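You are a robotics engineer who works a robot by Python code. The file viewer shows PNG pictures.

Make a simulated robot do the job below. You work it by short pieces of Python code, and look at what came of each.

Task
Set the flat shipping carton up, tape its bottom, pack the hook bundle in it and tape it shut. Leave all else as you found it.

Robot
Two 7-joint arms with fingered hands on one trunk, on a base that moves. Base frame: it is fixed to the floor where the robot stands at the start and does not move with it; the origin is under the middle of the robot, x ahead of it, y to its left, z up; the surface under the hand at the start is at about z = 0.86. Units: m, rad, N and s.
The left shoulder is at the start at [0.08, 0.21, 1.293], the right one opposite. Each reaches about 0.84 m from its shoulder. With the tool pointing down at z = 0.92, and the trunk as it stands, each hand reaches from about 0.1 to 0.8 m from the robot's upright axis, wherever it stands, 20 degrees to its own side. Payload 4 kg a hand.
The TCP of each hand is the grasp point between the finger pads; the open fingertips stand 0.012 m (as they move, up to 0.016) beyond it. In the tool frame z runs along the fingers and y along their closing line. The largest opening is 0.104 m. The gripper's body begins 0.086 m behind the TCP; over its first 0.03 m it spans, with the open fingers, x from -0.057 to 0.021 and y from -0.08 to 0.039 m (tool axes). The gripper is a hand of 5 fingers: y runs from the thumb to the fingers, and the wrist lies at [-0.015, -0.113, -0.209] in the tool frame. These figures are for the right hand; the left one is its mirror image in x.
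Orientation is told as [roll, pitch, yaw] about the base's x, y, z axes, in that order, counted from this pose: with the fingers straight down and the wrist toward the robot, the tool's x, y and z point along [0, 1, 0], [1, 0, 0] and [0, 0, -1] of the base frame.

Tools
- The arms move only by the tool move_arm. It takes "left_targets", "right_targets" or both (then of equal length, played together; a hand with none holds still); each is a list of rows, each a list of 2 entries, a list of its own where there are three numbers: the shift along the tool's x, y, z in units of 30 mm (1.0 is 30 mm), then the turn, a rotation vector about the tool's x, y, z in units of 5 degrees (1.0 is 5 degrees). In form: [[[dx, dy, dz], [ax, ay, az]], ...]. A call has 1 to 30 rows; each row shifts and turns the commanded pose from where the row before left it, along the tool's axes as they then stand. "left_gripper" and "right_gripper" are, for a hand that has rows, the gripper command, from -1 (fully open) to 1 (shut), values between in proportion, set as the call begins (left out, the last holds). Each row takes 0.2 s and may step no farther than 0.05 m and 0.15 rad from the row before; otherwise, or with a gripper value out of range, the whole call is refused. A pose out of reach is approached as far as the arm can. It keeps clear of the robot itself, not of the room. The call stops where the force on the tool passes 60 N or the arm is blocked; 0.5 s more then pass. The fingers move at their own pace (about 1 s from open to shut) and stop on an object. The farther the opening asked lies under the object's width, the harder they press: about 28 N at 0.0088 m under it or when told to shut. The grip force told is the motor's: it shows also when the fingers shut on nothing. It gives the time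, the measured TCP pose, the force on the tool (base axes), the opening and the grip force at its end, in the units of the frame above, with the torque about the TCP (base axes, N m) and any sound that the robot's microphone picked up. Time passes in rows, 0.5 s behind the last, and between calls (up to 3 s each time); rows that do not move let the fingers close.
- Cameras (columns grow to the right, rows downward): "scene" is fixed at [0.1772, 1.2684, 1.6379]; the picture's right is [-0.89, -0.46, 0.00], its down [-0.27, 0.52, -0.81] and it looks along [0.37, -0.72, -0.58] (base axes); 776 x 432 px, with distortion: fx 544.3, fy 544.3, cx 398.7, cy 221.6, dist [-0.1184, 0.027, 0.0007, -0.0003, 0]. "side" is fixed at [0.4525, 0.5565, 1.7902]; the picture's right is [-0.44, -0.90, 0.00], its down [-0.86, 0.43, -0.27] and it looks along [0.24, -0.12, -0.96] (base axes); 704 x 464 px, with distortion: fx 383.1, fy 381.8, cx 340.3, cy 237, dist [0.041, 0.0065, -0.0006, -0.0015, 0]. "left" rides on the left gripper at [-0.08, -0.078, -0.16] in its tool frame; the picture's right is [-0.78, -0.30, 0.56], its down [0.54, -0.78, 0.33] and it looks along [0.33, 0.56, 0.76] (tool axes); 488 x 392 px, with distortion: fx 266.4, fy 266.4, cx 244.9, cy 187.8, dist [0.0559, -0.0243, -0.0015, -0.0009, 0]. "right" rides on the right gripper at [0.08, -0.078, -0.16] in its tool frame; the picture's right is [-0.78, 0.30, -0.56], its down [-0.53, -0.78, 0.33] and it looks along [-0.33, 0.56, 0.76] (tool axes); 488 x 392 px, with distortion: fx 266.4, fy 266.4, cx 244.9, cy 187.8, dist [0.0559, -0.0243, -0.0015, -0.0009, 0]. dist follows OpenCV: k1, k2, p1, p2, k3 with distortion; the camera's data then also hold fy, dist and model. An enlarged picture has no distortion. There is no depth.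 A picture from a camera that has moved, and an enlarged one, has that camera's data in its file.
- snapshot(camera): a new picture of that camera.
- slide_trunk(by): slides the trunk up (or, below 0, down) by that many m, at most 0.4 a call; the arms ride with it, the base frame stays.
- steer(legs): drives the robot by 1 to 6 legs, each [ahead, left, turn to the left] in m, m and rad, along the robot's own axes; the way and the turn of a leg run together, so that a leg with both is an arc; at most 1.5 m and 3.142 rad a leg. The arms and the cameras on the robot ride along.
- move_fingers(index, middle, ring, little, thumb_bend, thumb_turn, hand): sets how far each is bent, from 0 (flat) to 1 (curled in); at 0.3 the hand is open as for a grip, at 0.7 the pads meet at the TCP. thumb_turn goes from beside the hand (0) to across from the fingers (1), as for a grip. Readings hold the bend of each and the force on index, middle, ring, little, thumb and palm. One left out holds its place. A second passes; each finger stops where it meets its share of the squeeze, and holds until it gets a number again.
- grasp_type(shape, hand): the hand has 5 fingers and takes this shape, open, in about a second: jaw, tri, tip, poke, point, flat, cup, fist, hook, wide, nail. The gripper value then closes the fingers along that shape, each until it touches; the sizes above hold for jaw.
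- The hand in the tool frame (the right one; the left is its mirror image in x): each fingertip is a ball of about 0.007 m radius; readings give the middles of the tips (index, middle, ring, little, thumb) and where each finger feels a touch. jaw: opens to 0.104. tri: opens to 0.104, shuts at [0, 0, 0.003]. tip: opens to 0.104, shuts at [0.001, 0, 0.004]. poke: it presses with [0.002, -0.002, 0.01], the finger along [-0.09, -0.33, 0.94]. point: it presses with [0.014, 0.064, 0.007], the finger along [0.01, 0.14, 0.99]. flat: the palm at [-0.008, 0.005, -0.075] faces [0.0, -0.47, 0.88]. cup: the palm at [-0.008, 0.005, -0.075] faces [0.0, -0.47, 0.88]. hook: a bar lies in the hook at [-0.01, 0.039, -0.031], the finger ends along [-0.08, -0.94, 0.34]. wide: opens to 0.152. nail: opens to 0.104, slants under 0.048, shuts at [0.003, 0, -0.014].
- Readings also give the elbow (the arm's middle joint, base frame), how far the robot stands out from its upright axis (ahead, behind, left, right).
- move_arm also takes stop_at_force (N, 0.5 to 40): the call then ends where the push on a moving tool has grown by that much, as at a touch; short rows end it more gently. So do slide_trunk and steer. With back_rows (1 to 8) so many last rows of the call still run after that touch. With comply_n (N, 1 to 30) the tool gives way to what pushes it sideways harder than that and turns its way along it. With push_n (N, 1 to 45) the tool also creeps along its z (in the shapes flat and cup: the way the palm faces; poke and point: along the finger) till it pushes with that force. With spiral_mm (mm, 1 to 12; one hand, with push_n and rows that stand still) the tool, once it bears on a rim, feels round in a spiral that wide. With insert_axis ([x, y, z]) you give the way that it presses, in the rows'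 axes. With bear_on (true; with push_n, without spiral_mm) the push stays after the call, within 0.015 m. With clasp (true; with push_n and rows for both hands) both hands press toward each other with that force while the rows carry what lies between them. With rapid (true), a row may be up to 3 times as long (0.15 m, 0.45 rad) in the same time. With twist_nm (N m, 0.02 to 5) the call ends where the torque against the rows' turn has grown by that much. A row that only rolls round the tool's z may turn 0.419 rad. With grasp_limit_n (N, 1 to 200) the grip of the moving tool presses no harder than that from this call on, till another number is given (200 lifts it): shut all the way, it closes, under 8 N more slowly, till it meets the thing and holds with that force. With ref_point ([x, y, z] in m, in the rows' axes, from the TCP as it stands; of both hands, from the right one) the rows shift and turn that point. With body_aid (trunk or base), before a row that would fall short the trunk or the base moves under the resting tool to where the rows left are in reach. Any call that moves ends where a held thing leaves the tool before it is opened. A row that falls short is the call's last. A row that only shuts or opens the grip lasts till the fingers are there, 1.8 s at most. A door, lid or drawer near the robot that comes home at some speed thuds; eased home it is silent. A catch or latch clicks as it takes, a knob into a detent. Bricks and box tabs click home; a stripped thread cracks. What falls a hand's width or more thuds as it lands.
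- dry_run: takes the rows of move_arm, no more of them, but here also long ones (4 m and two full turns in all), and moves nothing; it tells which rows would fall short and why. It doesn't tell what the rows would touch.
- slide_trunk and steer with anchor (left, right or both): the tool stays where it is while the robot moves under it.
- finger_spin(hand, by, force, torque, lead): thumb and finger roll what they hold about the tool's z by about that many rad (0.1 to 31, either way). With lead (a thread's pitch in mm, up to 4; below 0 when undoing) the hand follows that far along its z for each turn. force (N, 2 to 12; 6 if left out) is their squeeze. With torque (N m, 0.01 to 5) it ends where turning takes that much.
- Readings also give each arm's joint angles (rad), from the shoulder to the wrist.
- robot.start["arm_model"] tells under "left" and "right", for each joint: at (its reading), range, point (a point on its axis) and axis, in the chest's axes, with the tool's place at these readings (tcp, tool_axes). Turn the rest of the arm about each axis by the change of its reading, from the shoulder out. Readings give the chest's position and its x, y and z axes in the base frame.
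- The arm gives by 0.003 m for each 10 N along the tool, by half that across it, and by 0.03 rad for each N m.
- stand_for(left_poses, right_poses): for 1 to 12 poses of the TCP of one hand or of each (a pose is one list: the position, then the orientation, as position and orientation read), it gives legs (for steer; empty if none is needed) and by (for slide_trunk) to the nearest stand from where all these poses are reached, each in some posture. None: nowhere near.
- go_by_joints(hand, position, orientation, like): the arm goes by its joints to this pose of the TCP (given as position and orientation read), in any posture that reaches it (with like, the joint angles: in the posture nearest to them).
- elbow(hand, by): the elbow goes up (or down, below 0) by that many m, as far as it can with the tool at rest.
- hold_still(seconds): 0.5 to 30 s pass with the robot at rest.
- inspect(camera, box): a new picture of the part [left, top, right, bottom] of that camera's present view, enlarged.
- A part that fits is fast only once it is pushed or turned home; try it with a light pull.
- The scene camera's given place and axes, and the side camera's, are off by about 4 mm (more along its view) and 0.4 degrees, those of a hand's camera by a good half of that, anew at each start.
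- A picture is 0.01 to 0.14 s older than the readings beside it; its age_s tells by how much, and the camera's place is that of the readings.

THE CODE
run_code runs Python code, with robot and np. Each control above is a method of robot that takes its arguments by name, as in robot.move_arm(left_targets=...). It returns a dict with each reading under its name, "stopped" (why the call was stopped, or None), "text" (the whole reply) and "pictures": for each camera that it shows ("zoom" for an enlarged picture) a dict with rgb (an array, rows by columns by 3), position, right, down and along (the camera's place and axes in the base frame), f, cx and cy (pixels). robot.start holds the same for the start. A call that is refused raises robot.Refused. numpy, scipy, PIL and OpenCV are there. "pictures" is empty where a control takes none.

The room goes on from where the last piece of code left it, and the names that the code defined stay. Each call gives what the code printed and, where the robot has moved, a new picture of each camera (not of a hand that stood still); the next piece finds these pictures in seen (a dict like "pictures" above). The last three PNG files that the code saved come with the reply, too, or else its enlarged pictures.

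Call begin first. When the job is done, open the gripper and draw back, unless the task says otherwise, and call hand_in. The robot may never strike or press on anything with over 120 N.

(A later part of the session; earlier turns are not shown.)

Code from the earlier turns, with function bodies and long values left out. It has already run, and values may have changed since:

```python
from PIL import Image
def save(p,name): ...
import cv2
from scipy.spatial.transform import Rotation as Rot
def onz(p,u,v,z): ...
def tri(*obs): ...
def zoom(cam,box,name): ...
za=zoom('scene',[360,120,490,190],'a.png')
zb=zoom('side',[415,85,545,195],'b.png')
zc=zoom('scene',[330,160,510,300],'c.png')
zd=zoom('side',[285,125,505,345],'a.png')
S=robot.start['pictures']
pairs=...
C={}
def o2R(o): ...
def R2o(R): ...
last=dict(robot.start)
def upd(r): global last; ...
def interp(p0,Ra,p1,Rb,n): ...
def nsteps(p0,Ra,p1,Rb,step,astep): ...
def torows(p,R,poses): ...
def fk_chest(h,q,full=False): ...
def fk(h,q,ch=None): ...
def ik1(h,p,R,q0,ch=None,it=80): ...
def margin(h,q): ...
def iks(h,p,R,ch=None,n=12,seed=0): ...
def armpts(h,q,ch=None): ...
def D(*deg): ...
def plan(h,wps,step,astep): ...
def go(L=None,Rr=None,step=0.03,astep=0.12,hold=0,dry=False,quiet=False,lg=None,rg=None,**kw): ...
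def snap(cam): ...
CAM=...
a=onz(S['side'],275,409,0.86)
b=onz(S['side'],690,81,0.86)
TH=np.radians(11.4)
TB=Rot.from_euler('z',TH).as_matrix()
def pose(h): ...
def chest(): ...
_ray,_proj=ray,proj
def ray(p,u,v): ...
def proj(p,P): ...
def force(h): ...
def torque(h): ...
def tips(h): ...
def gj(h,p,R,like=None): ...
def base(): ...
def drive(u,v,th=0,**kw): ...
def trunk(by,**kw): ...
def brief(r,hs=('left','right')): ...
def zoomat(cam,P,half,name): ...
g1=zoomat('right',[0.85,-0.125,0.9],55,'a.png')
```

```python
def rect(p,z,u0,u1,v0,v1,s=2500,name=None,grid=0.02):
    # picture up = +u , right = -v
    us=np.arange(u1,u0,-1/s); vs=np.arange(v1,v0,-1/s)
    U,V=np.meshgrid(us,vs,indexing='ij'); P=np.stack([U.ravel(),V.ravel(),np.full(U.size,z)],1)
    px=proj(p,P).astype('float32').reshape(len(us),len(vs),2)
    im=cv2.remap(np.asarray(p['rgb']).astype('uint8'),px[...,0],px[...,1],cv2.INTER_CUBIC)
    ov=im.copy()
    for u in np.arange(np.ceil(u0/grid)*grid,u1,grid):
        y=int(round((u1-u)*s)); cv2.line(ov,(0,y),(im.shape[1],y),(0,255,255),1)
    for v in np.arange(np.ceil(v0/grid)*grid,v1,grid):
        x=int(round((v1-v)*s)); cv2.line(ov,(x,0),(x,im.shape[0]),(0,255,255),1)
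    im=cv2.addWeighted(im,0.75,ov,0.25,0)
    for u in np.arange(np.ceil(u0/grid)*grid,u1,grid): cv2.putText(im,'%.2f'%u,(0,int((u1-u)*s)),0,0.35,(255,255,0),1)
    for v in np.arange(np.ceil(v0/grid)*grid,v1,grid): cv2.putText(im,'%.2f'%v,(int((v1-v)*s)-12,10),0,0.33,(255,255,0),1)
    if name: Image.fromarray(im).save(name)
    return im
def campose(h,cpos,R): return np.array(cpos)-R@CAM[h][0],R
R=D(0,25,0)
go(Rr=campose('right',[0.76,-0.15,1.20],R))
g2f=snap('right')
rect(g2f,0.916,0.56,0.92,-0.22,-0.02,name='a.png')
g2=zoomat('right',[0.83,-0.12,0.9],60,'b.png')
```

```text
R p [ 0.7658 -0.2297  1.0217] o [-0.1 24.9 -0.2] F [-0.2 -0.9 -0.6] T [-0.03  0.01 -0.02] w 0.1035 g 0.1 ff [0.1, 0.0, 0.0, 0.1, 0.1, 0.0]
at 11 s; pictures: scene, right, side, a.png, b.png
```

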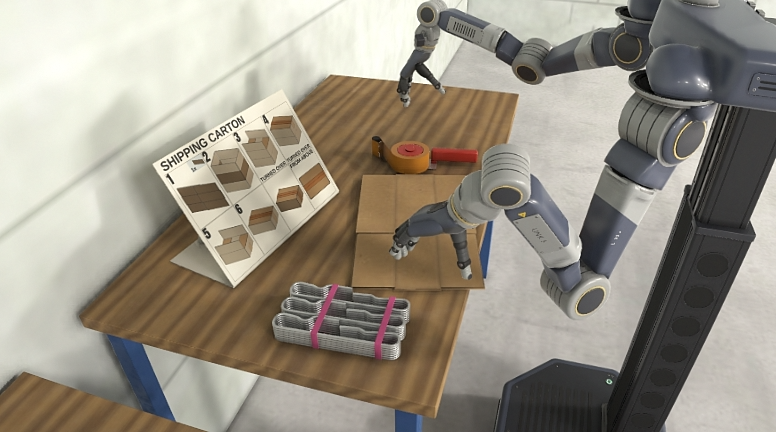

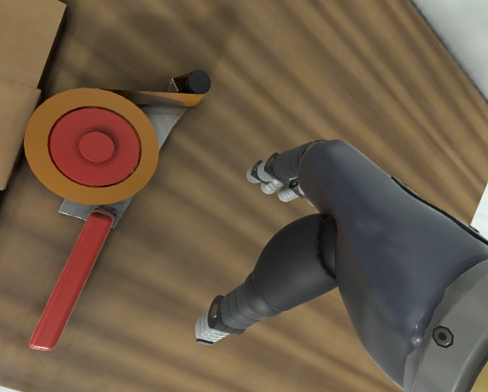

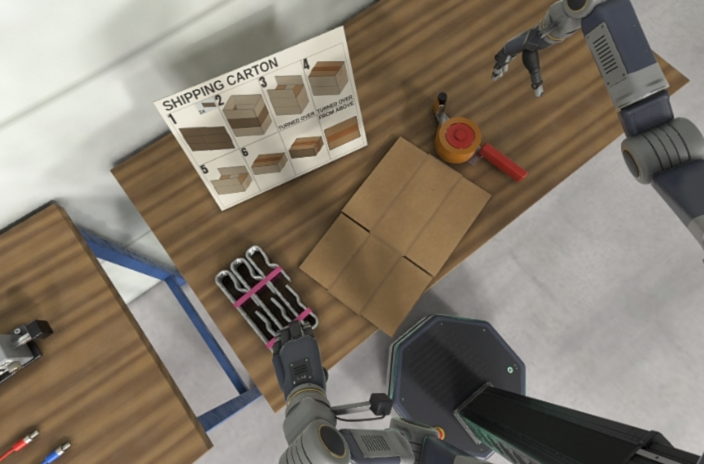

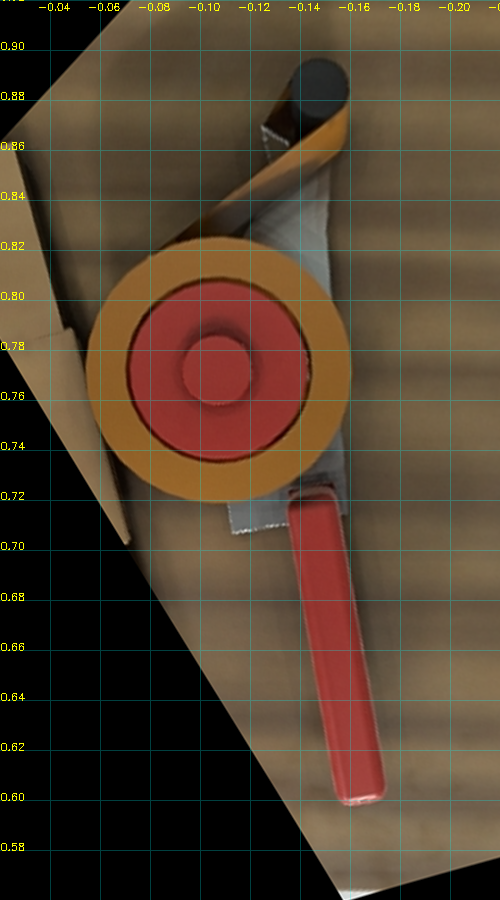

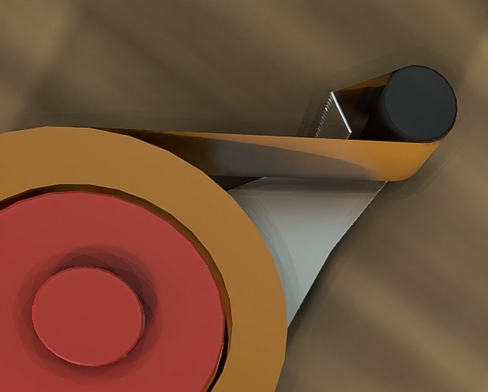

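```python
rect(g2f,0.863,0.56,0.92,-0.22,-0.02,name='p.png')
cal=[]
def grab(h,idx=4):
    P=tips(h)[idx]; out={}
    for cam in('scene','side'):
        p=S[cam]; x,y=proj(p,P)[0]; H,W=p['rgb'].shape[:2]; hy=H/12; hx=W/12
        z=robot.inspect(camera=cam,box=[int(x-hx),int(y-hy),int(x+hx),int(y+hy)])['pictures']['zoom']; out[cam]=z
    cal.append((P,out))
upd(robot.grasp_type(shape='point',hand='right'))
print(last['right_fingertips'])
for p in([0.75,-0.25,0.95],[0.60,0.0,1.15],[0.72,0.20,0.95],[0.72,0.25,1.12],[0.50,0.10,0.95]):
    go(Rr=(p,D(0,-20,25)),quiet=True); grab('right',0)
go(Rr=([0.60,-0.05,1.08],D(0,0,25)))
def sheet(cam,name,off=0):
    ims=[]
    for P,o in cal[off:]:
        z=o[cam]; x,y=proj(z,P)[0]; im=np.asarray(z['rgb']).astype('uint8')
        c=cv2.getRectSubPix(im,(100,100),(float(x),float(y))); c=cv2.resize(c,(300,300),interpolation=cv2.INTER_CUBIC)
        r=0.007*z['f']/np.linalg.norm(P-TB.T@z['position'])*3
        cv2.circle(c,(150,150),int(r),(255,0,0),1); ims.append(c)
    Image.fromarray(np.hstack(ims)).save(name)
sheet('scene','a.png');sheet('side','b.png')
```

```text
[[0.0144, 0.0641, -0.0009], [-0.0104, -0.0067, -0.0551], [-0.0247, -0.0097, -0.0596], [-0.0373, -0.0101, -0.0606], [0.0174, 0.0325, -0.0258]]
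  !! off right 0.0051 0.007
R p [ 0.5995 -0.0481  1.0804] o [ 0.4 -0.2 25.2] F [ 0.3 -0.7 -0.1] T [-0.   -0.02  0.06] w 0.0 g 0.0 ff [0.1, 0.0, 0.0, 0.0, 0.1, 0.0]
at 28 s; pictures: scene, right, side, p.png, a.png, b.png
```

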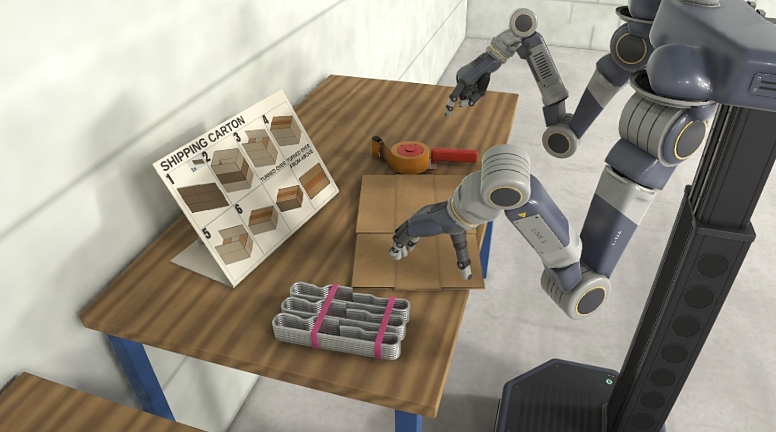

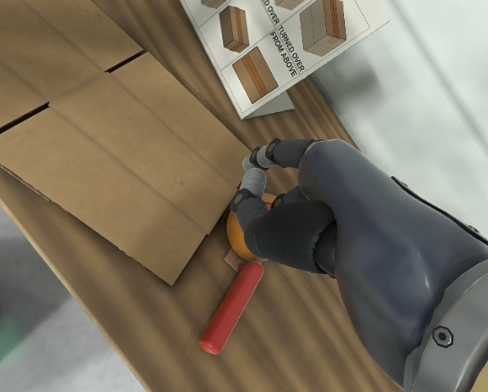

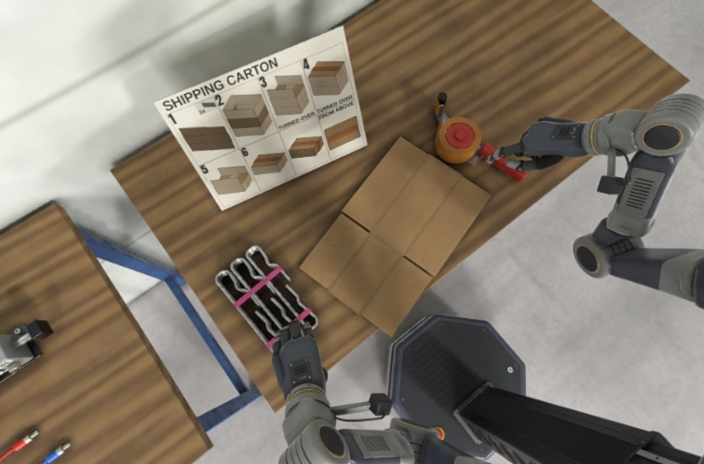

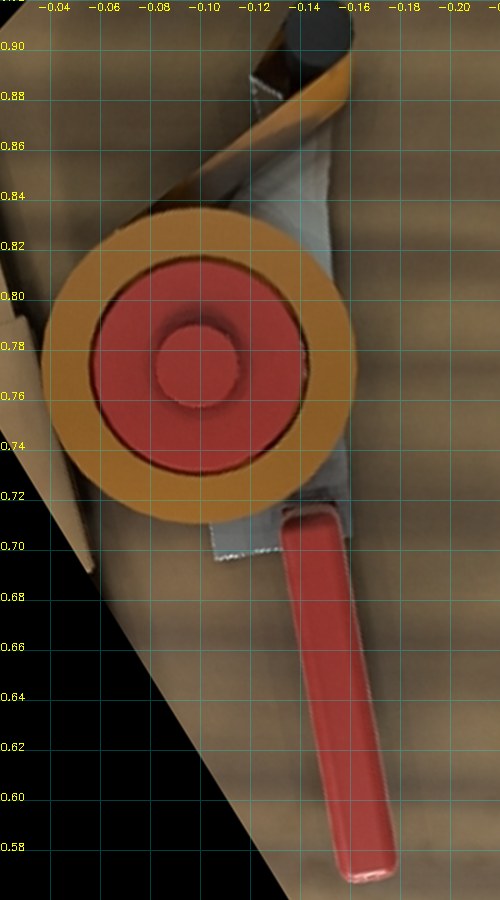

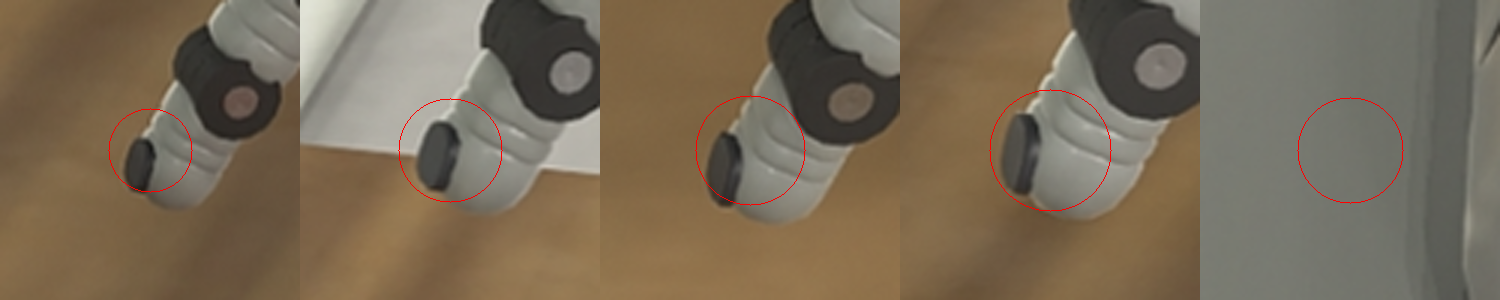

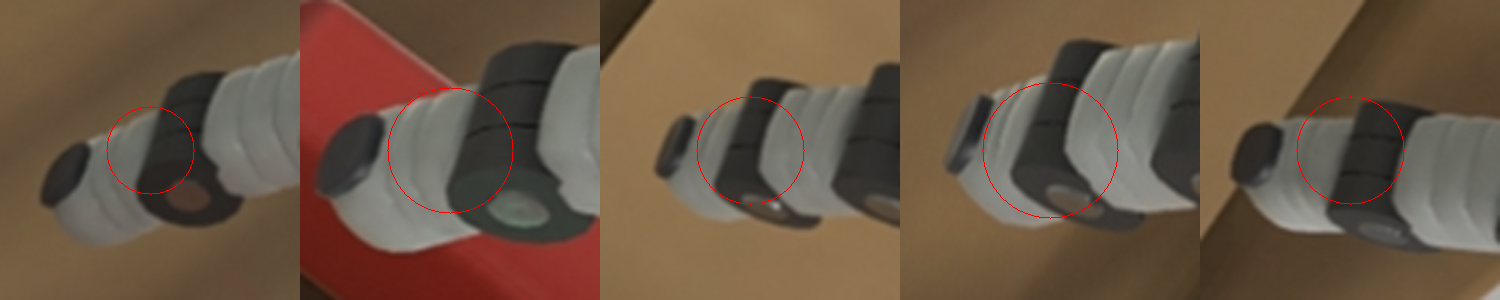

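```python
from scipy.optimize import least_squares
obs={'scene':[(178,168),(185,163),(175,168),(180,160),None],'side':[(100,198),(95,185),(120,165),(120,158),(92,175)]}
PIX={c:[None if o is None else proj(cal[i][1][c],cal[i][0])[0]+(np.array(o)-150)/3 for i,o in enumerate(obs[c])] for c in obs}
CORR={'scene':np.zeros(6),'side':np.zeros(6)}
def fixp(p):
    for c in CORR:
        if np.allclose(p['position'],S[c]['position'],atol=1e-4):
            Q=Rot.from_rotvec(CORR[c][3:]).as_matrix(); q=dict(p); q['position']=np.array(p['position'])+CORR[c][:3]
            for k in('right','down','along'): q[k]=Q@np.array(p[k])
            return q
    return p
def ray(p,u,v):
    o,d=_ray(fixp(p),u,v); return TB.T@o,TB.T@d
def proj(p,P): return _proj(fixp(p),np.atleast_2d(np.array(P,float))@TB.T)
def perp(p,u,v,P):
    o,d=ray(p,u,v); e=P-o; return e-d*(d@e)
shared=[[(zc,*a),(zd,*b)] for a,b in pairs.values()]+[[(S['scene'],*a),(S['side'],*b)] for a,b in [((233,287),(222,210)),((339,192),(367,146)),((152,164),(154,104)),((281,89),(343,26))]]
shared+=[[(za,95,116),(zb,196,47),(g2,417,104),(g1,447,105)],[(za,298,180),(zb,273,207),(g2,88,316),(S['right'],200,157)]]
def res(x):
    CORR['scene'],CORR['side']=x[:6],x[6:]; r=[]
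    for c in obs:
        for i,px in enumerate(PIX[c]):
            if px is not None: r+=list(perp(cal[i][1][c],*px,cal[i][0])/0.0015)
    for ob in shared:
        X,_=tri(*ob)
        for o in ob: r+=list(perp(*o,X)/0.002)
    return np.r_[r,x/np.tile([.005]*3+[.007]*3,2)]
s=least_squares(res,np.zeros(12),x_scale=0.005,diff_step=None,jac='3-point'); res(s.x); print(CORR,s.cost)
for c in obs: print(c,[np.linalg.norm(perp(cal[i][1][c],*px,cal[i][0])).round(4) for i,px in enumerate(PIX[c]) if px is not None])
for k,ob in zip(list(pairs)+['card']*4+['roller','hub'],shared):
    X,e=tri(*ob); print(k,X,e)
    if k in C: C[k]=X
print(onz(S['side'],275,409,0.86),onz(S['side'],690,81,0.86))
```

```text
{'scene': array([ 0.0029, -0.0019, -0.0022, -0.0026,  0.0011,  0.0027]), 'side': array([-0.0024,  0.0008,  0.0051, -0.0062, -0.0003,  0.0023])} 4.8300279531141275
scene [np.float64(0.0006), np.float64(0.0004), np.float64(0.0004), np.float64(0.0003)]
side [np.float64(0.0003), np.float64(0.0003), np.float64(0.0006), np.float64(0.001), np.float64(0.0012)]
far-wall [ 0.8778 -0.0033  0.8728] [0.0008, 0.0008]
far-robot [ 0.6042 -0.0799  0.8737] [0.0003, 0.0003]
near-wall [0.7551 0.4218 0.8649] [0.0009, 0.0009]
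near-robot [0.4886 0.3468 0.8635] [0.0003, 0.0003]
slotW [0.7181 0.2279 0.8702] [0.0, 0.0]
slotR [0.6213 0.2024 0.8722] [0.001, 0.001]
farW [ 0.7919 -0.0344  0.8703] [0.0, 0.0]
farR [ 0.6924 -0.0599  0.8724] [0.0001, 0.0001]
nearW [0.666  0.4013 0.8641] [0.0, 0.0]
nearR [0.574  0.3758 0.8634] [0.0008, 0.0008]
slotWo [0.8066 0.2504 0.8717] [0.0003, 0.0003]
slotRo [0.5353 0.175  0.8717] [0.0013, 0.0013]
card [0.9979 0.4907 0.8597] [0.0002, 0.0002]
card [0.9157 0.08   0.8608] [0.0004, 0.0004]
card [1.1422 0.4652 1.1214] [0.0012, 0.0012]
card [1.067  0.0496 1.1214] [0.0009, 0.0009]
roller [ 0.886  -0.1473  0.9145] [0.0006, 0.001, 0.0016, 0.0002]
hub [ 0.7722 -0.1073  0.9172] [0.0003, 0.0001, 0.0003, 0.0003]
[0.5274 0.6528 0.86  ] [ 0.524  -0.7429  0.86  ]
at 28 s; pictures: none, as the robot has not moved
```

```python
upd(robot.grasp_type(shape='jaw',hand='right'))
go(L=([0.635,0.335,0.95],D(0,0,-50)),Rr=([0.727,0.007,0.95],D(0,0,50)),lg=1,rg=1)
print(TB.T@last['left_elbow'],TB.T@last['right_elbow'],last['left_joint angles'],last['right_joint angles'])
go(L=([0.635,0.335,0.895],None),Rr=([0.727,0.007,0.895],None),hold=2)
r=go(L=([0.635,0.335,0.868],None),step=0.002,stop_at_force=2.5); print(tips('left')[:,2]-0.007)
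r=go(Rr=([0.727,0.007,0.868],None),step=0.002,stop_at_force=2.5); print(tips('right')[:,2]-0.007)
print(r['text'])
```

```text
L p [0.6332 0.3344 0.9507] o [  0.2  -0.2 -50. ] F [-0.1  0.7  0. ] T [-0.02 -0.01  0.  ] w 0.0185 g 0.0 ff [0.0, 0.1, 0.0, 0.0, 0.0, 0.0]
R p [0.7289 0.0051 0.9491] o [-0.2  0.2 49.9] F [-0.9 -0.2 -0.7] T [-0.05 -0.03 -0.04] w 0.0434 g 0.2 ff [0.1, 0.1, 0.0, 0.1, 0.1, 0.1]
[0.3137 0.4225 1.0011] [ 0.3908 -0.0823  1.0356] [0.38, 0.325, -0.311, 1.752, 0.602, -1.611, -0.768] [0.305, 0.618, -0.258, 1.333, 0.653, -1.508, -0.838]
L p [0.6349 0.334  0.8945] o [  0.2  -0.2 -50. ] F [-0.5  0.5 -0.2] T [-0.02 -0.06 -0.02] w 0.0 g 28.0 ff [0.0, 0.1, 0.0, 0.0, 0.0, 0.0]
R p [0.727  0.0061 0.8967] o [-0.2  0.2 49.9] F [-0.1 -0.9  0.1] T [ 0.01 -0.    0.01] w 0.0213 g 0.0 ff [0.0, 0.0, 0.0, 0.1, 0.0, 0.1]
STOPPED: stopped in row 9 (left hand): the force on the tool changed by as much as was asked; the commanded pose now lies on the row's line, as far along as the tool got
L p [0.6365 0.3353 0.8813] o [  0.2  -0.2 -50. ] F [-0.7  1.2 -0.8] T [-0.04 -0.   -0.01] w 0.0 g 27.9 ff [0.0, 0.0, 0.0, 0.0, 0.1, 0.0]
[0.8707 0.8715 0.8746 0.8862 0.8735]
STOPPED: stopped in row 8 (right hand): the force on the tool changed by as much as was asked; the commanded pose now lies on the row's line, as far along as the tool got
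R p [0.7278 0.0077 0.8853] o [-0.1  0.2 49.9] F [ 0.6 -0.2 -0.2] T [-0.01  0.    0.  ] w 0.0 g 28.0 ff [0.0, 0.0, 0.0, 0.0, 0.0, 0.0]
[0.8739 0.8755 0.8773 0.89   0.8772]
time_s: 37.9
left_position: [0.5577, 0.4545, 0.8813]
left_orientation: [0.004, -0.003, -0.673]
left_wrist_force: [-0.3, -0.1, 0.8]
left_wrist_torque: [0.0, -0.02, 0.02]
left_gripper_width: 0.0
left_grasp_force: 28.1
left_shape: jaw
left_bend: [0.7, 0.71, 0.71, 0.71, 0.74, 1.0]
left_finger forces: [0.0, 0.0, 0.0, 0.0, 0.1, 0.0]
left_fingertips: [[-0.0069, 0.0038, 0.0036], [0.0085, 0.002, 0.0028], [0.0271, 0.0038, -0.0002], [0.0436, 0.0048, -0.0117], [0.0005, -0.0011, 0.0008]]
left_joint angles: [0.387, 0.227, -0.311, 1.614, 0.581, -1.424, -0.906]
left_elbow: [0.1985, 0.4612, 0.9942]
right_position: [0.7119, 0.1514, 0.8853]
right_orientation: [-0.001, 0.003, 1.07]
right_wrist_force: [0.6, -0.1, -0.2]
right_wrist_torque: [-0.01, 0.0, 0.0]
right_gripper_width: 0.0
right_grasp_force: 28.0
right_shape: jaw
right_bend: [0.69, 0.72, 0.71, 0.71, 0.7, 1.0]
right_finger forces: [0.0, 0.0, 0.0, 0.0, 0.0, 0.0]
right_fingertips: [[0.0069, 0.006, 0.0044], [-0.0113, 0.0012, 0.0028], [-0.0268, 0.0033, 0.001], [-0.0432, 0.0062, -0.0117], [-0.0003, 0.0022, 0.0011]]
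right_joint angles: [0.3, 0.543, -0.26, 1.22, 0.649, -1.351, -0.941]
right_elbow: [0.3799, 0.0018, 1.0261]
right joints allow a turn about the tool's z of: [3.142, -1.222]
trunk travel left (down, up): [-0.668, 0.172]
robot x, y, heading: [0.1212, 0.2114, 0.196]
stands out: [0.629, 0.27, 0.303, 0.32]
chest position: [0.1268, 0.2099, 1.2919]
chest axes: [[0.9811, 0.1937, -0.0025], [-0.1937, 0.9811, 0.0001], [0.0025, 0.0004, 1.0]]
stopped in row 8 (right hand): the force on the tool changed by as much as was asked; the commanded pose now lies on the row's line, as far along as the tool got
at 38 s; pictures: scene, right, left, side
```

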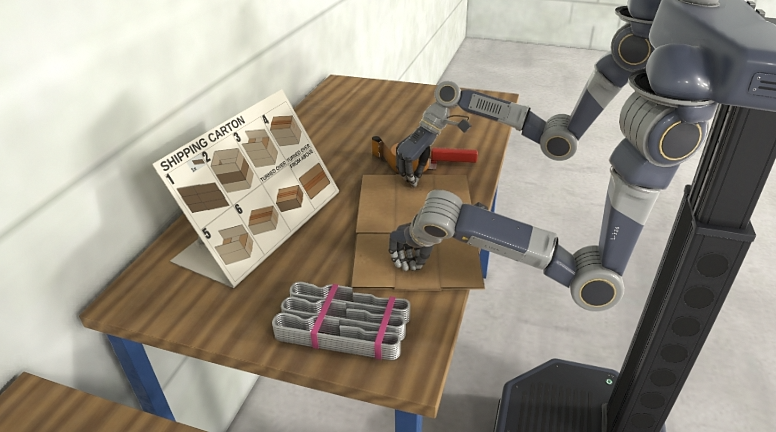

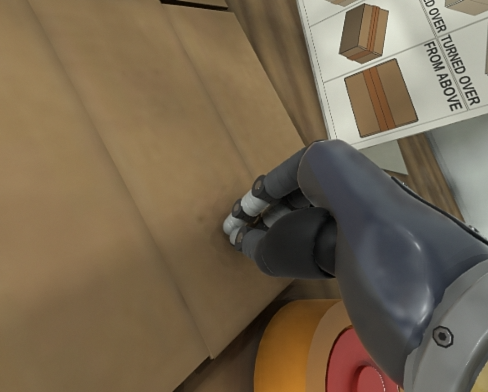

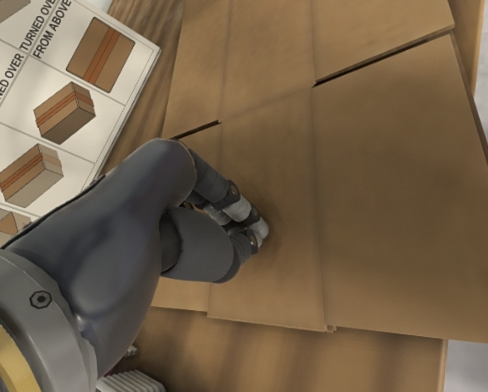

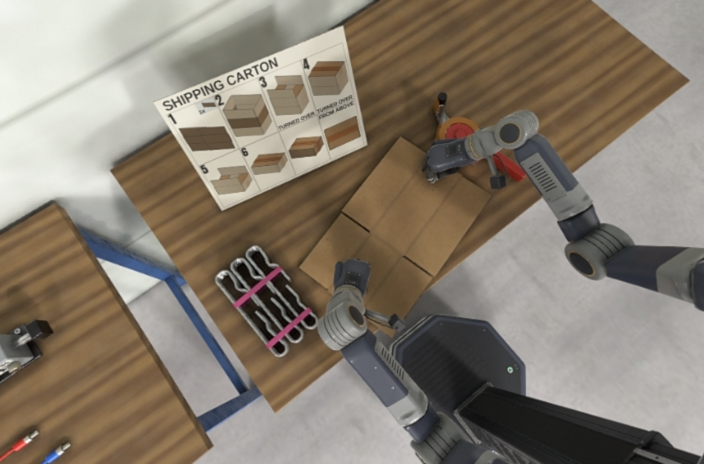

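```python
def rel(h,d,rot=None,hold=3,**kw):
    p,R=pose(h); w=(p+np.array(d,float),R if rot is None else Rot.from_rotvec(np.radians(rot)).as_matrix()@R)
    return go(**{('L' if h=='left' else 'Rr'):w},hold=hold,**kw)
for h in('left','right'):
    for i in range(8):
        rel(h,[0,0,-0.0015],quiet=True,hold=4)
        print(h,round(tips(h)[:,2].min()-0.007,4),force(h).round(2),last[h+'_finger forces'])
        if force(h)[2]>2.5: break
```

```text
left 0.8703 [0.75 0.16 2.  ] [0.0, 0.1, 0.0, 0.1, 0.0, 0.0]
left 0.8703 [-0.8   0.06  4.5 ] [0.0, 0.1, 0.1, 0.0, 0.0, 0.0]
right 0.8745 [ 0.86 -0.28 -0.3 ] [0.0, 0.0, 0.0, 0.0, 0.0, 0.1]
right 0.8734 [ 1.39 -1.2   0.7 ] [0.0, 0.0, 0.0, 0.1, 0.0, 0.0]
right 0.8732 [0.29 0.45 3.1 ] [0.0, 0.0, 0.0, 0.0, 0.1, 0.0]
at 44 s; pictures: scene, side
```

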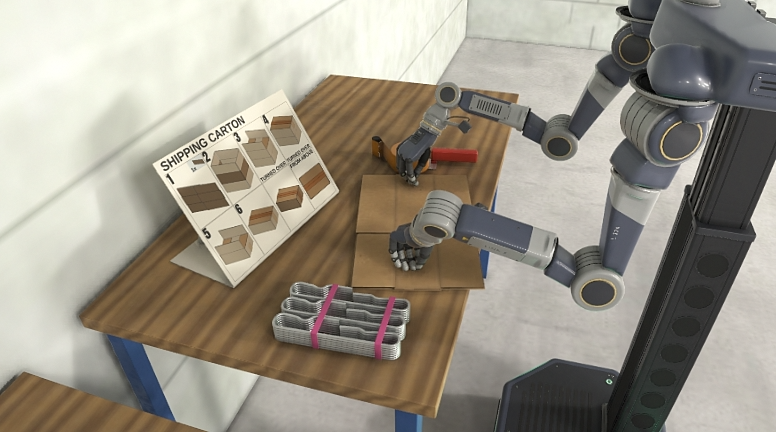

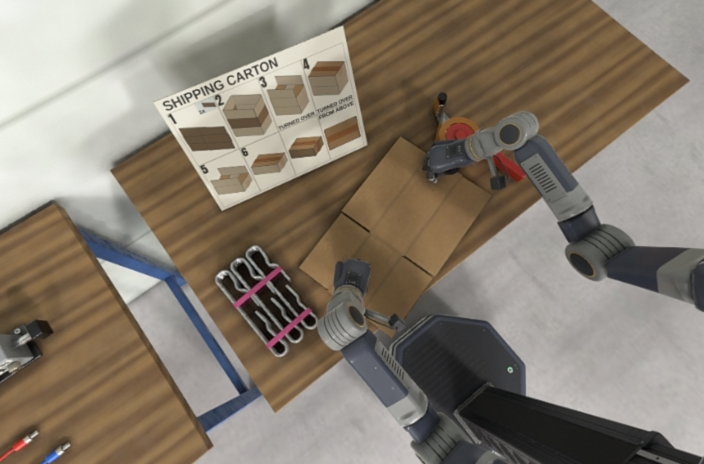

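```python
def Rz(d): return Rot.from_euler('z',d,degrees=True).as_matrix()
def Rx(d): return Rot.from_euler('x',d,degrees=True).as_matrix()
def Ry(d): return Rot.from_euler('y',d,degrees=True).as_matrix()
c0=np.array([0.681,0.171,0]);c1=np.array([0.625,0.185,0])
pl,Rl=pose('left');pr,Rr_=pose('right')
WL=[];WR=[]
for f in np.linspace(0,1,13)[1:]:
    Q=Rz(-15.7*f);c=c0+(c1-c0)*f
    WL.append((c+Q@(pl-c0),Q@Rl));WR.append((c+Q@(pr-c0),Q@Rr_))
go(L=WL,Rr=WR)
pl,Rl=pose('left');pr,Rr_=pose('right')
go(L=([0.60,0.45,0.99],D(0,0,-70)),Rr=([0.60,-0.08,0.99],D(0,0,70))) if False else None
go(L=[(pl+[0,0,0.04],None),([0.60,0.46,0.98],D(0,0,-80))],Rr=[(pr+[0,0,0.04],None),([0.60,-0.09,0.98],D(0,0,80))])
rect(snap('side'),0.868,0.42,0.92,-0.2,0.6,s=1200,name='a.png',grid=0.05)
```

```text
L p [0.6269 0.3544 0.8824] o [  0.1  -0.5 -65.6] F [ 0.2 -0.1  3.8] T [-0.02  0.05 -0.01] w 0.0 g 27.4 ff [0.1, 0.1, 0.1, 0.0, 0.1, 0.0]
R p [0.6253 0.0147 0.883 ] o [ 0.1 -0.3 34.3] F [1.8 0.2 3.9] T [ 0.01 -0.   -0.03] w 0.0 g 27.5 ff [0.0, 0.0, 0.1, 0.0, 0.0, 0.0]
L p [0.5985 0.4597 0.9774] o [  0.1   0.2 -80.2] F [ 0.9 -0.7  0.7] T [-0.02  0.   -0.02] w 0.0 g 28.1 ff [0.1, 0.0, 0.1, 0.0, 0.0, 0.0]
R p [ 0.5994 -0.0885  0.9802] o [ 0.1  0.7 80.1] F [ 0.1  0.2 -0.2] T [ 0.    0.01 -0.01] w 0.0 g 28.0 ff [0.1, 0.1, 0.0, 0.0, 0.0, 0.0]
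at 49 s; pictures: scene, right, left, side, a.png
```

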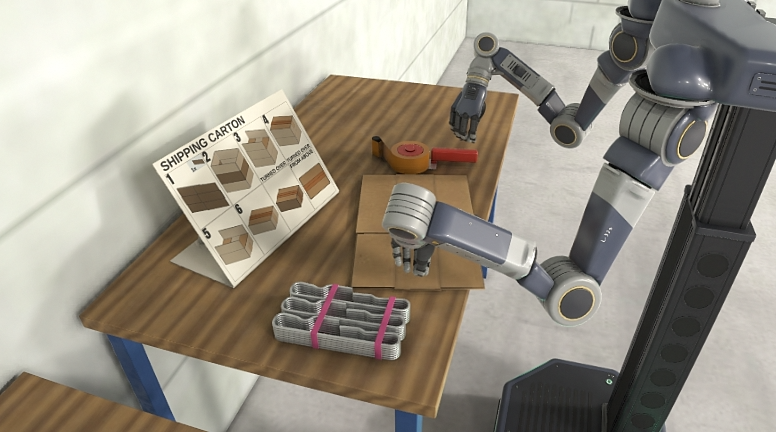

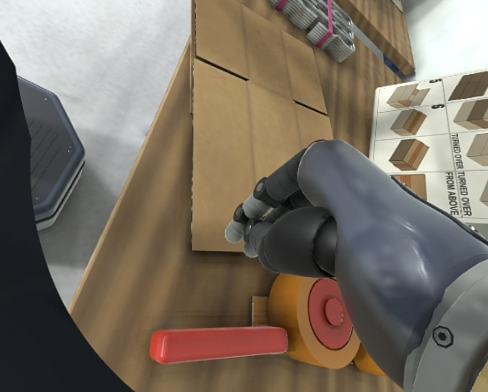

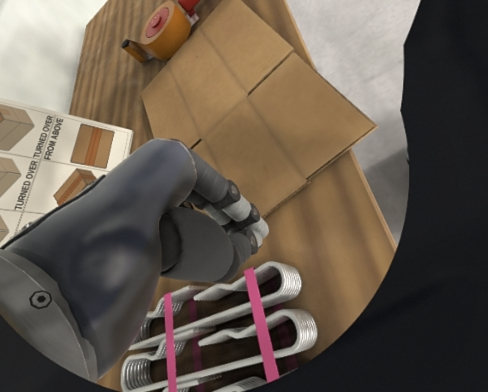

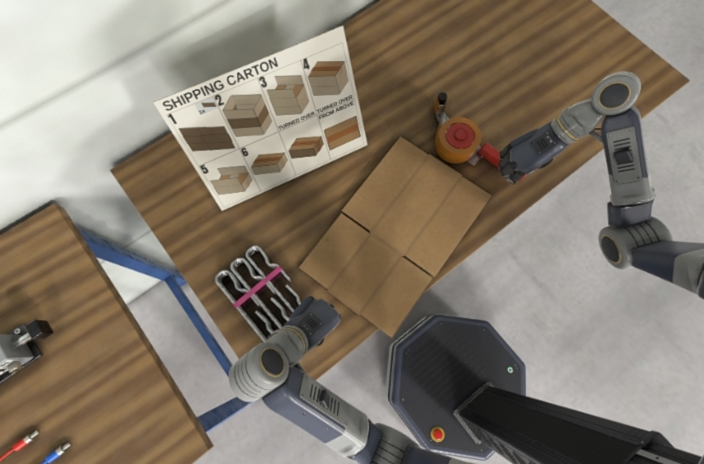

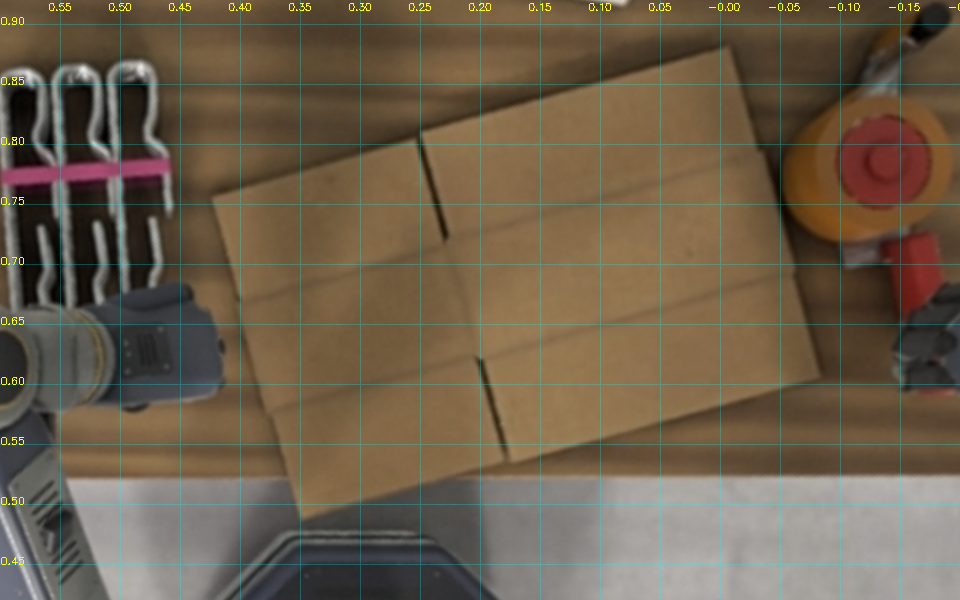

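```python
go(L=([0.58,0.42,0.98],D(0,0,-40)),Rr=([0.62,-0.06,0.98],D(0,0,40)),quiet=True)
upd(robot.grasp_type(shape='flat',hand='left'));upd(robot.grasp_type(shape='flat',hand='right'))
print(last['left_fingertips'],last['right_fingertips'],last['right_bend'])
def at(h,P,R,idx=1):
    off=np.array(last[h+'_fingertips'][idx]) if isinstance(idx,int) else np.array(idx)
    return np.array(P,float)-R@off,R
go(L=at('left',[0.64,0.33,0.895],D(0,10,-25)),Rr=at('right',[0.725,0.02,0.895],D(0,10,35)),hold=2)
print(tips('left'),tips('right'))
go(L=at('left',[0.64,0.33,0.868],D(0,10,-25)),step=0.003,stop_at_force=3);print(tips('left')[:,2]-0.007)
go(Rr=at('right',[0.725,0.02,0.868],D(0,10,35)),step=0.003,stop_at_force=3);print(tips('right')[:,2]-0.007)
```

```text
[[-0.0112, 0.0961, -0.0253], [0.0114, 0.1059, -0.0192], [0.0323, 0.0975, -0.0246], [0.0547, 0.076, -0.0354], [-0.04, 0.0578, -0.0475]] [[0.0117, 0.0932, -0.0223], [-0.0111, 0.1009, -0.0139], [-0.0317, 0.0901, -0.0165], [-0.058, 0.071, -0.0305], [0.0442, 0.0542, -0.0458]] [0.03, 0.03, 0.07, 0.09, 0.34, 0.21]
L p [0.5384 0.3656 0.894 ] o [  0.7  10.2 -25.2] F [ 0.3 -0.5  0.5] T [-0.   -0.01  0.  ] w 0.0959 g 0.0 ff [0.1, 0.0, 0.0, 0.0, 0.1, 0.0]
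R p [ 0.6344 -0.0278  0.8992] o [ 0.   9.8 34.6] F [0.6 0.7 0.4] T [ 0.02 -0.    0.  ] w 0.0003 g 0.0 ff [0.0, 0.0, 0.0, 0.0, 0.0, 0.0]
[[0.6231 0.3131 0.9018]
 [0.6406 0.33   0.8943]
 [0.6435 0.3524 0.9018]
 [0.6349 0.3802 0.916 ]
 [0.5802 0.3012 0.93  ]] [[ 0.7085  0.038   0.9076]
 [ 0.7289  0.0251  0.9004]
 [ 0.7357  0.0026  0.9061]
 [ 0.7317 -0.0271  0.9223]
 [ 0.6641  0.0405  0.9354]]
STOPPED: stopped in row 9 (left hand): the force on the tool changed by as much as was asked; the commanded pose now lies on the row's line, as far along as the tool got
L p [0.5377 0.3654 0.8707] o [  0.1   9.6 -24.8] F [-0.2 -0.6  1. ] T [-0.03 -0.1   0.03] w 0.0959 g 0.1 ff [0.1, 0.8, 0.0, 0.0, 0.0, 0.0]
[0.8726 0.8663 0.8722 0.886  0.9008]
STOPPED: stopped in row 10 (right hand): the force on the tool changed by as much as was asked; the commanded pose now lies on the row's line, as far along as the tool got
R p [ 0.6311 -0.0333  0.8763] o [-0.1  9.3 35.2] F [0.2 0.6 2.5] T [ 0.13 -0.26 -0.05] w 0.0003 g 0.0 ff [0.0, 2.4, 0.0, 0.1, 0.1, 0.0]
[0.8785 0.8717 0.877  0.8931 0.9059]
at 59 s; pictures: scene, right, left, side
```

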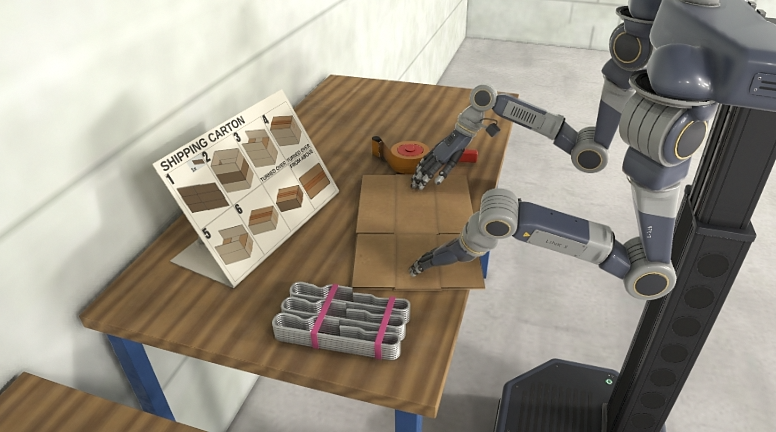

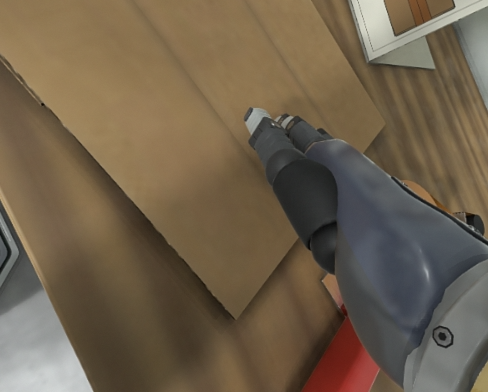

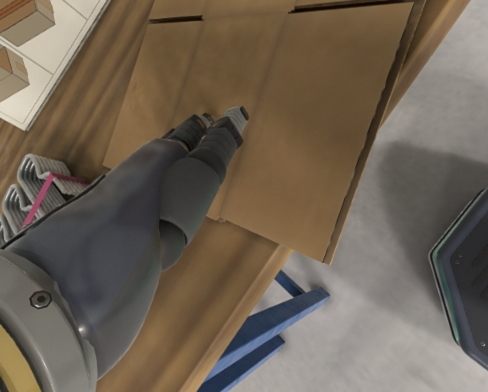

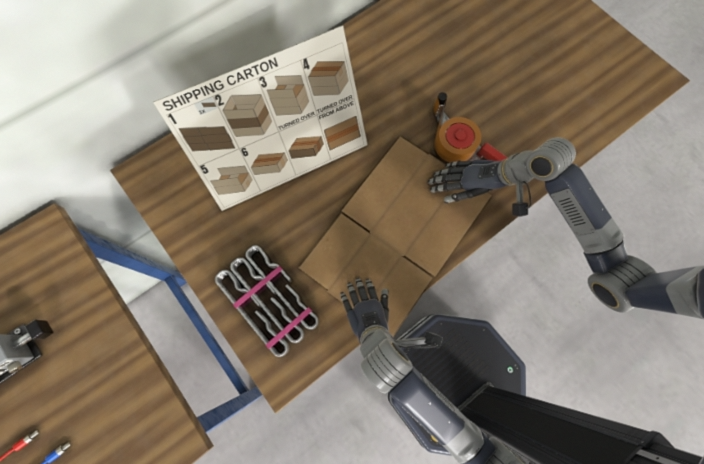

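```python
pl,Rl=pose('left');pr,Rr_=pose('right')
go(L=(pl-[0,0,0.003],None),Rr=(pr-[0,0,0.002],None),hold=3)
pl,Rl=pose('left');pr,Rr_=pose('right')
WL=[];WR=[]
for f in np.linspace(0,1,13)[1:]:
    Q=Rz(-15.7*f);c=c0+(c1-c0)*f
    WL.append((c+Q@(pl-c0),Q@Rl));WR.append((c+Q@(pr-c0),Q@Rr_))
go(L=WL,Rr=WR)
pl,Rl=pose('left');pr,Rr_=pose('right')
go(L=(pl+[0,0.02,0.06],None),Rr=(pr+[0,-0.04,0.08],None))
rect(snap('side'),0.868,0.42,0.92,-0.2,0.6,s=1200,name='a.png',grid=0.05)
```

```text
L p [0.5368 0.3653 0.873 ] o [ -0.2   9.1 -24.9] F [-2.2  0.4  4. ] T [-0.16 -0.35  0.03] w 0.0959 g 0.0 ff [0.0, 3.7, 0.0, 0.1, 0.0, 0.1]
R p [ 0.6317 -0.0327  0.8766] o [-0.1  9.1 35.2] F [ 0.5 -1.1  3.6] T [ 0.2  -0.36 -0.08] w 0.0003 g 0.0 ff [0.1, 3.8, 0.0, 0.1, 0.1, 0.1]
L p [0.5399 0.411  0.8711] o [ -0.1   9.2 -40.4] F [ 0.4 -1.7  2.8] T [-0.21 -0.32 -0.06] w 0.0959 g 0.1 ff [0.0, 3.2, 0.0, 0.0, 0.0, 0.1]
R p [0.5228 0.0027 0.8771] o [-0.3  9.1 19.5] F [ 1.8 -0.7  2.8] T [ 0.06 -0.3  -0.04] w 0.0003 g 0.1 ff [0.0, 2.6, 0.0, 0.1, 0.0, 0.0]
L p [0.5391 0.4326 0.9315] o [ -0.3   9.4 -40.5] F [-0.6  1.2  0.1] T [0.03 0.   0.01] w 0.0959 g 0.1 ff [0.0, 0.0, 0.0, 0.0, 0.1, 0.0]
R p [ 0.5213 -0.0364  0.9544] o [-0.3  9.8 19.7] F [ 0.5 -1.1  0.5] T [ 0.    0.   -0.01] w 0.0003 g 0.0 ff [0.1, 0.1, 0.0, 0.0, 0.0, 0.0]
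at 65 s; pictures: scene, right, left, side, a.png
```

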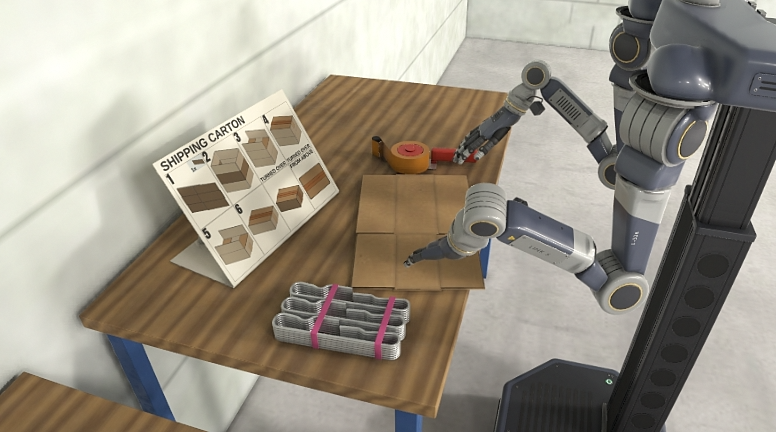

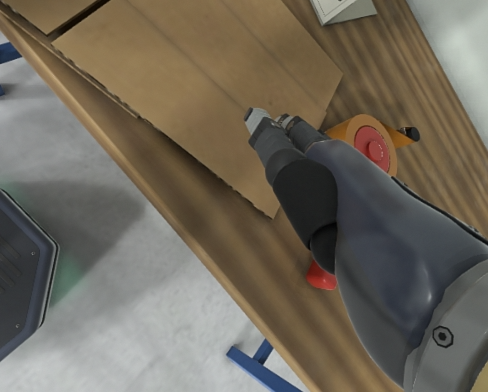

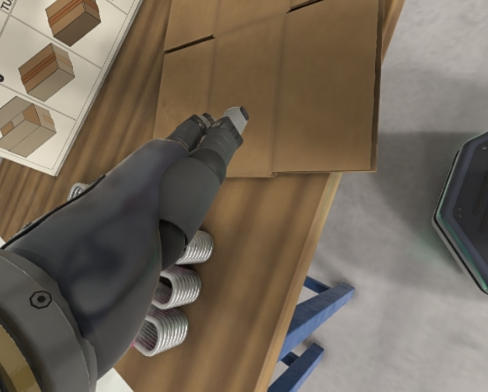

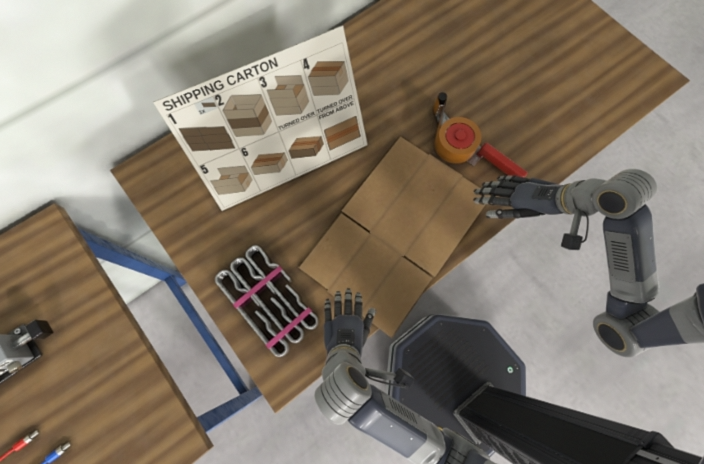

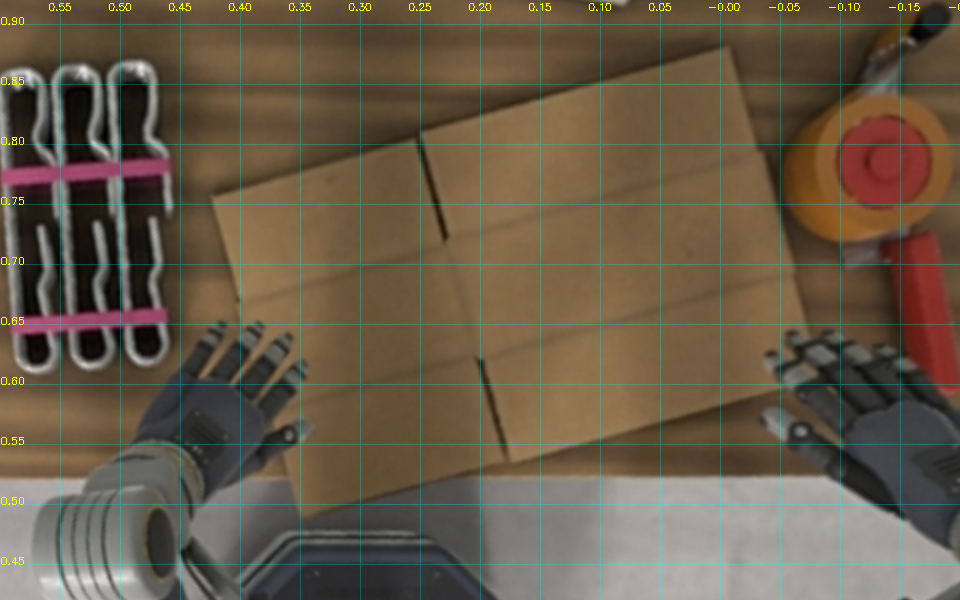

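```python
upd(robot.grasp_type(shape='point',hand='right'))
Rp=D(0,5,15)
go(L=at('left',[0.655,0.365,0.89],D(0,10,-30)),Rr=at('right',[0.80,0.03,0.95],Rp,0),quiet=True)
go(Rr=[at('right',[0.882,0.036,0.93],Rp,0),at('right',[0.882,0.036,0.88],Rp,0)],hold=2);print(tips('right'))
go(Rr=at('right',[0.882,0.036,0.858],Rp,0),step=0.003,stop_at_force=3);print(tips('right')[0]-[0,0,0.007])
go(L=at('left',[0.655,0.365,0.868],D(0,10,-30)),step=0.003,stop_at_force=4);print(tips('left')[1]-[0,0,0.007])
```

```text
R p [0.8256 0.0057 0.8862] o [ 0.3  4.9 14.9] F [ 0.8  0.3 -0.1] T [-0.01  0.02 -0.01] w 0.0003 g 0.1 ff [0.0, 0.0, 0.0, 0.0, 0.0, 0.0]
[[ 0.8825  0.0357  0.8807]
 [ 0.8257 -0.0049  0.9444]
 [ 0.8278 -0.0201  0.9494]
 [ 0.8309 -0.0316  0.9534]
 [ 0.854   0.0315  0.9108]]
STOPPED: stopped in row 8 (right hand): the force on the tool changed by as much as was asked; the commanded pose now lies on the row's line, as far along as the tool got
R p [0.8259 0.0056 0.8718] o [ 0.1  4.8 14.9] F [-0.3  0.3  0. ] T [-0.01  0.01  0.03] w 0.0003 g 0.0 ff [0.7, 0.0, 0.1, 0.0, 0.0, 0.0]
[0.8828 0.0355 0.8594]
STOPPED: stopped in row 7 (left hand): the force on the tool changed by as much as was asked; the commanded pose now lies on the row's line, as far along as the tool got
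L p [0.5572 0.4086 0.8708] o [  0.1   9.7 -30.2] F [0.7 0.8 1.4] T [-0.09 -0.15  0.03] w 0.0959 g 0.0 ff [0.0, 1.5, 0.0, 0.0, 0.0, 0.1]
[0.6578 0.3636 0.8663]
at 74 s; pictures: scene, right, left, side
```

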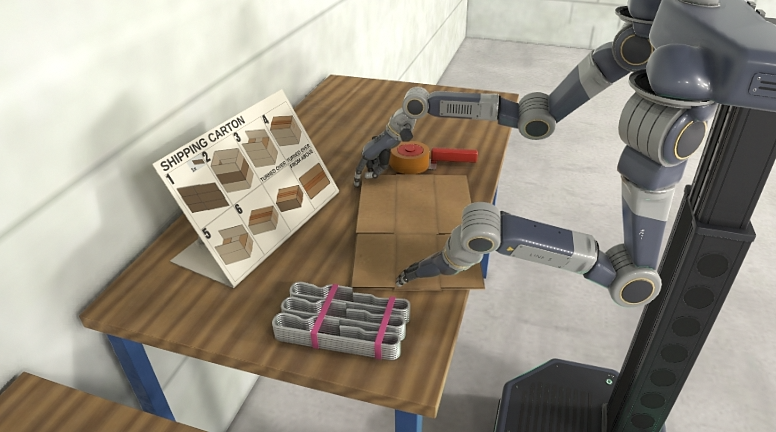

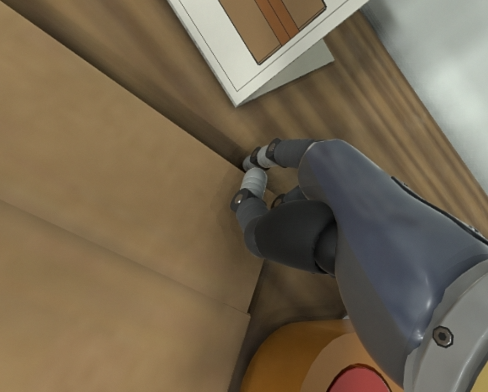

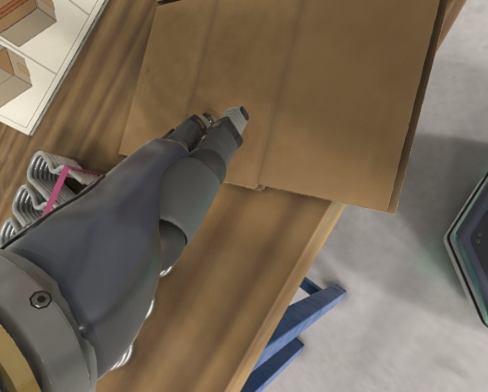

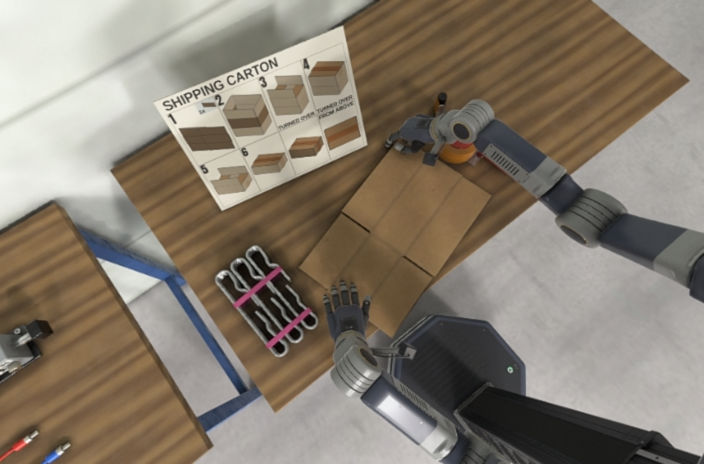

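```python
ZT=0.859
rel('left',[0,0,-0.003],quiet=True); rel('right',[0,0,0.002],quiet=True)
P=np.array([0.657,0.364,0]);pr,Rr_=pose('right')
WR=[(P+Rz(-16.9*f)@(pr-P),Rr_) for f in np.linspace(0,1,16)[1:]]
go(Rr=WR,hold=2);brief({},('left',))
pl,Rl=pose('left');pr,Rr_=pose('right')
go(L=[(pl+[0,0,0.03],None),(pl+[0,0.08,0.10],None)],Rr=[(pr+[0.01,0,0.04],None),(pr+[-0.1,-0.10,0.15],None)])
rect(snap('side'),0.868,0.42,0.92,-0.2,0.6,s=1200,name='a.png',grid=0.05)
```

```text
R p [ 0.7119 -0.0286  0.8723] o [-0.1  4.8 14.8] F [1.1 1.4 0.6] T [-0.09 -0.08 -0.04] w 0.0 g 0.0 ff [1.0, 0.1, 0.0, 1.4, 0.0, 0.0]
L p [0.557  0.4093 0.8712] o [  0.2   8.9 -30. ] F [-0.8  1.4  5.4] T [-0.23 -0.55  0.  ] w 0.0959 g 0.1 ff [0.1, 5.4, 0.1, 0.0, 0.0, 0.0]
L p [0.558  0.4885 0.9694] o [ -0.1  10.  -30.1] F [0.4 0.7 0.3] T [ 0.02 -0.01  0.  ] w 0.0959 g 0.0 ff [0.1, 0.0, 0.1, 0.2, 0.2, 0.1]
R p [ 0.6136 -0.1296  1.0227] o [ 0.2  4.8 14.9] F [0.4 0.6 0.6] T [ 0.01  0.02 -0.03] w 0.0961 g 0.0 ff [0.1, 0.1, 0.0, 0.0, 0.1, 0.0]
at 82 s; pictures: scene, right, left, side, a.png
```

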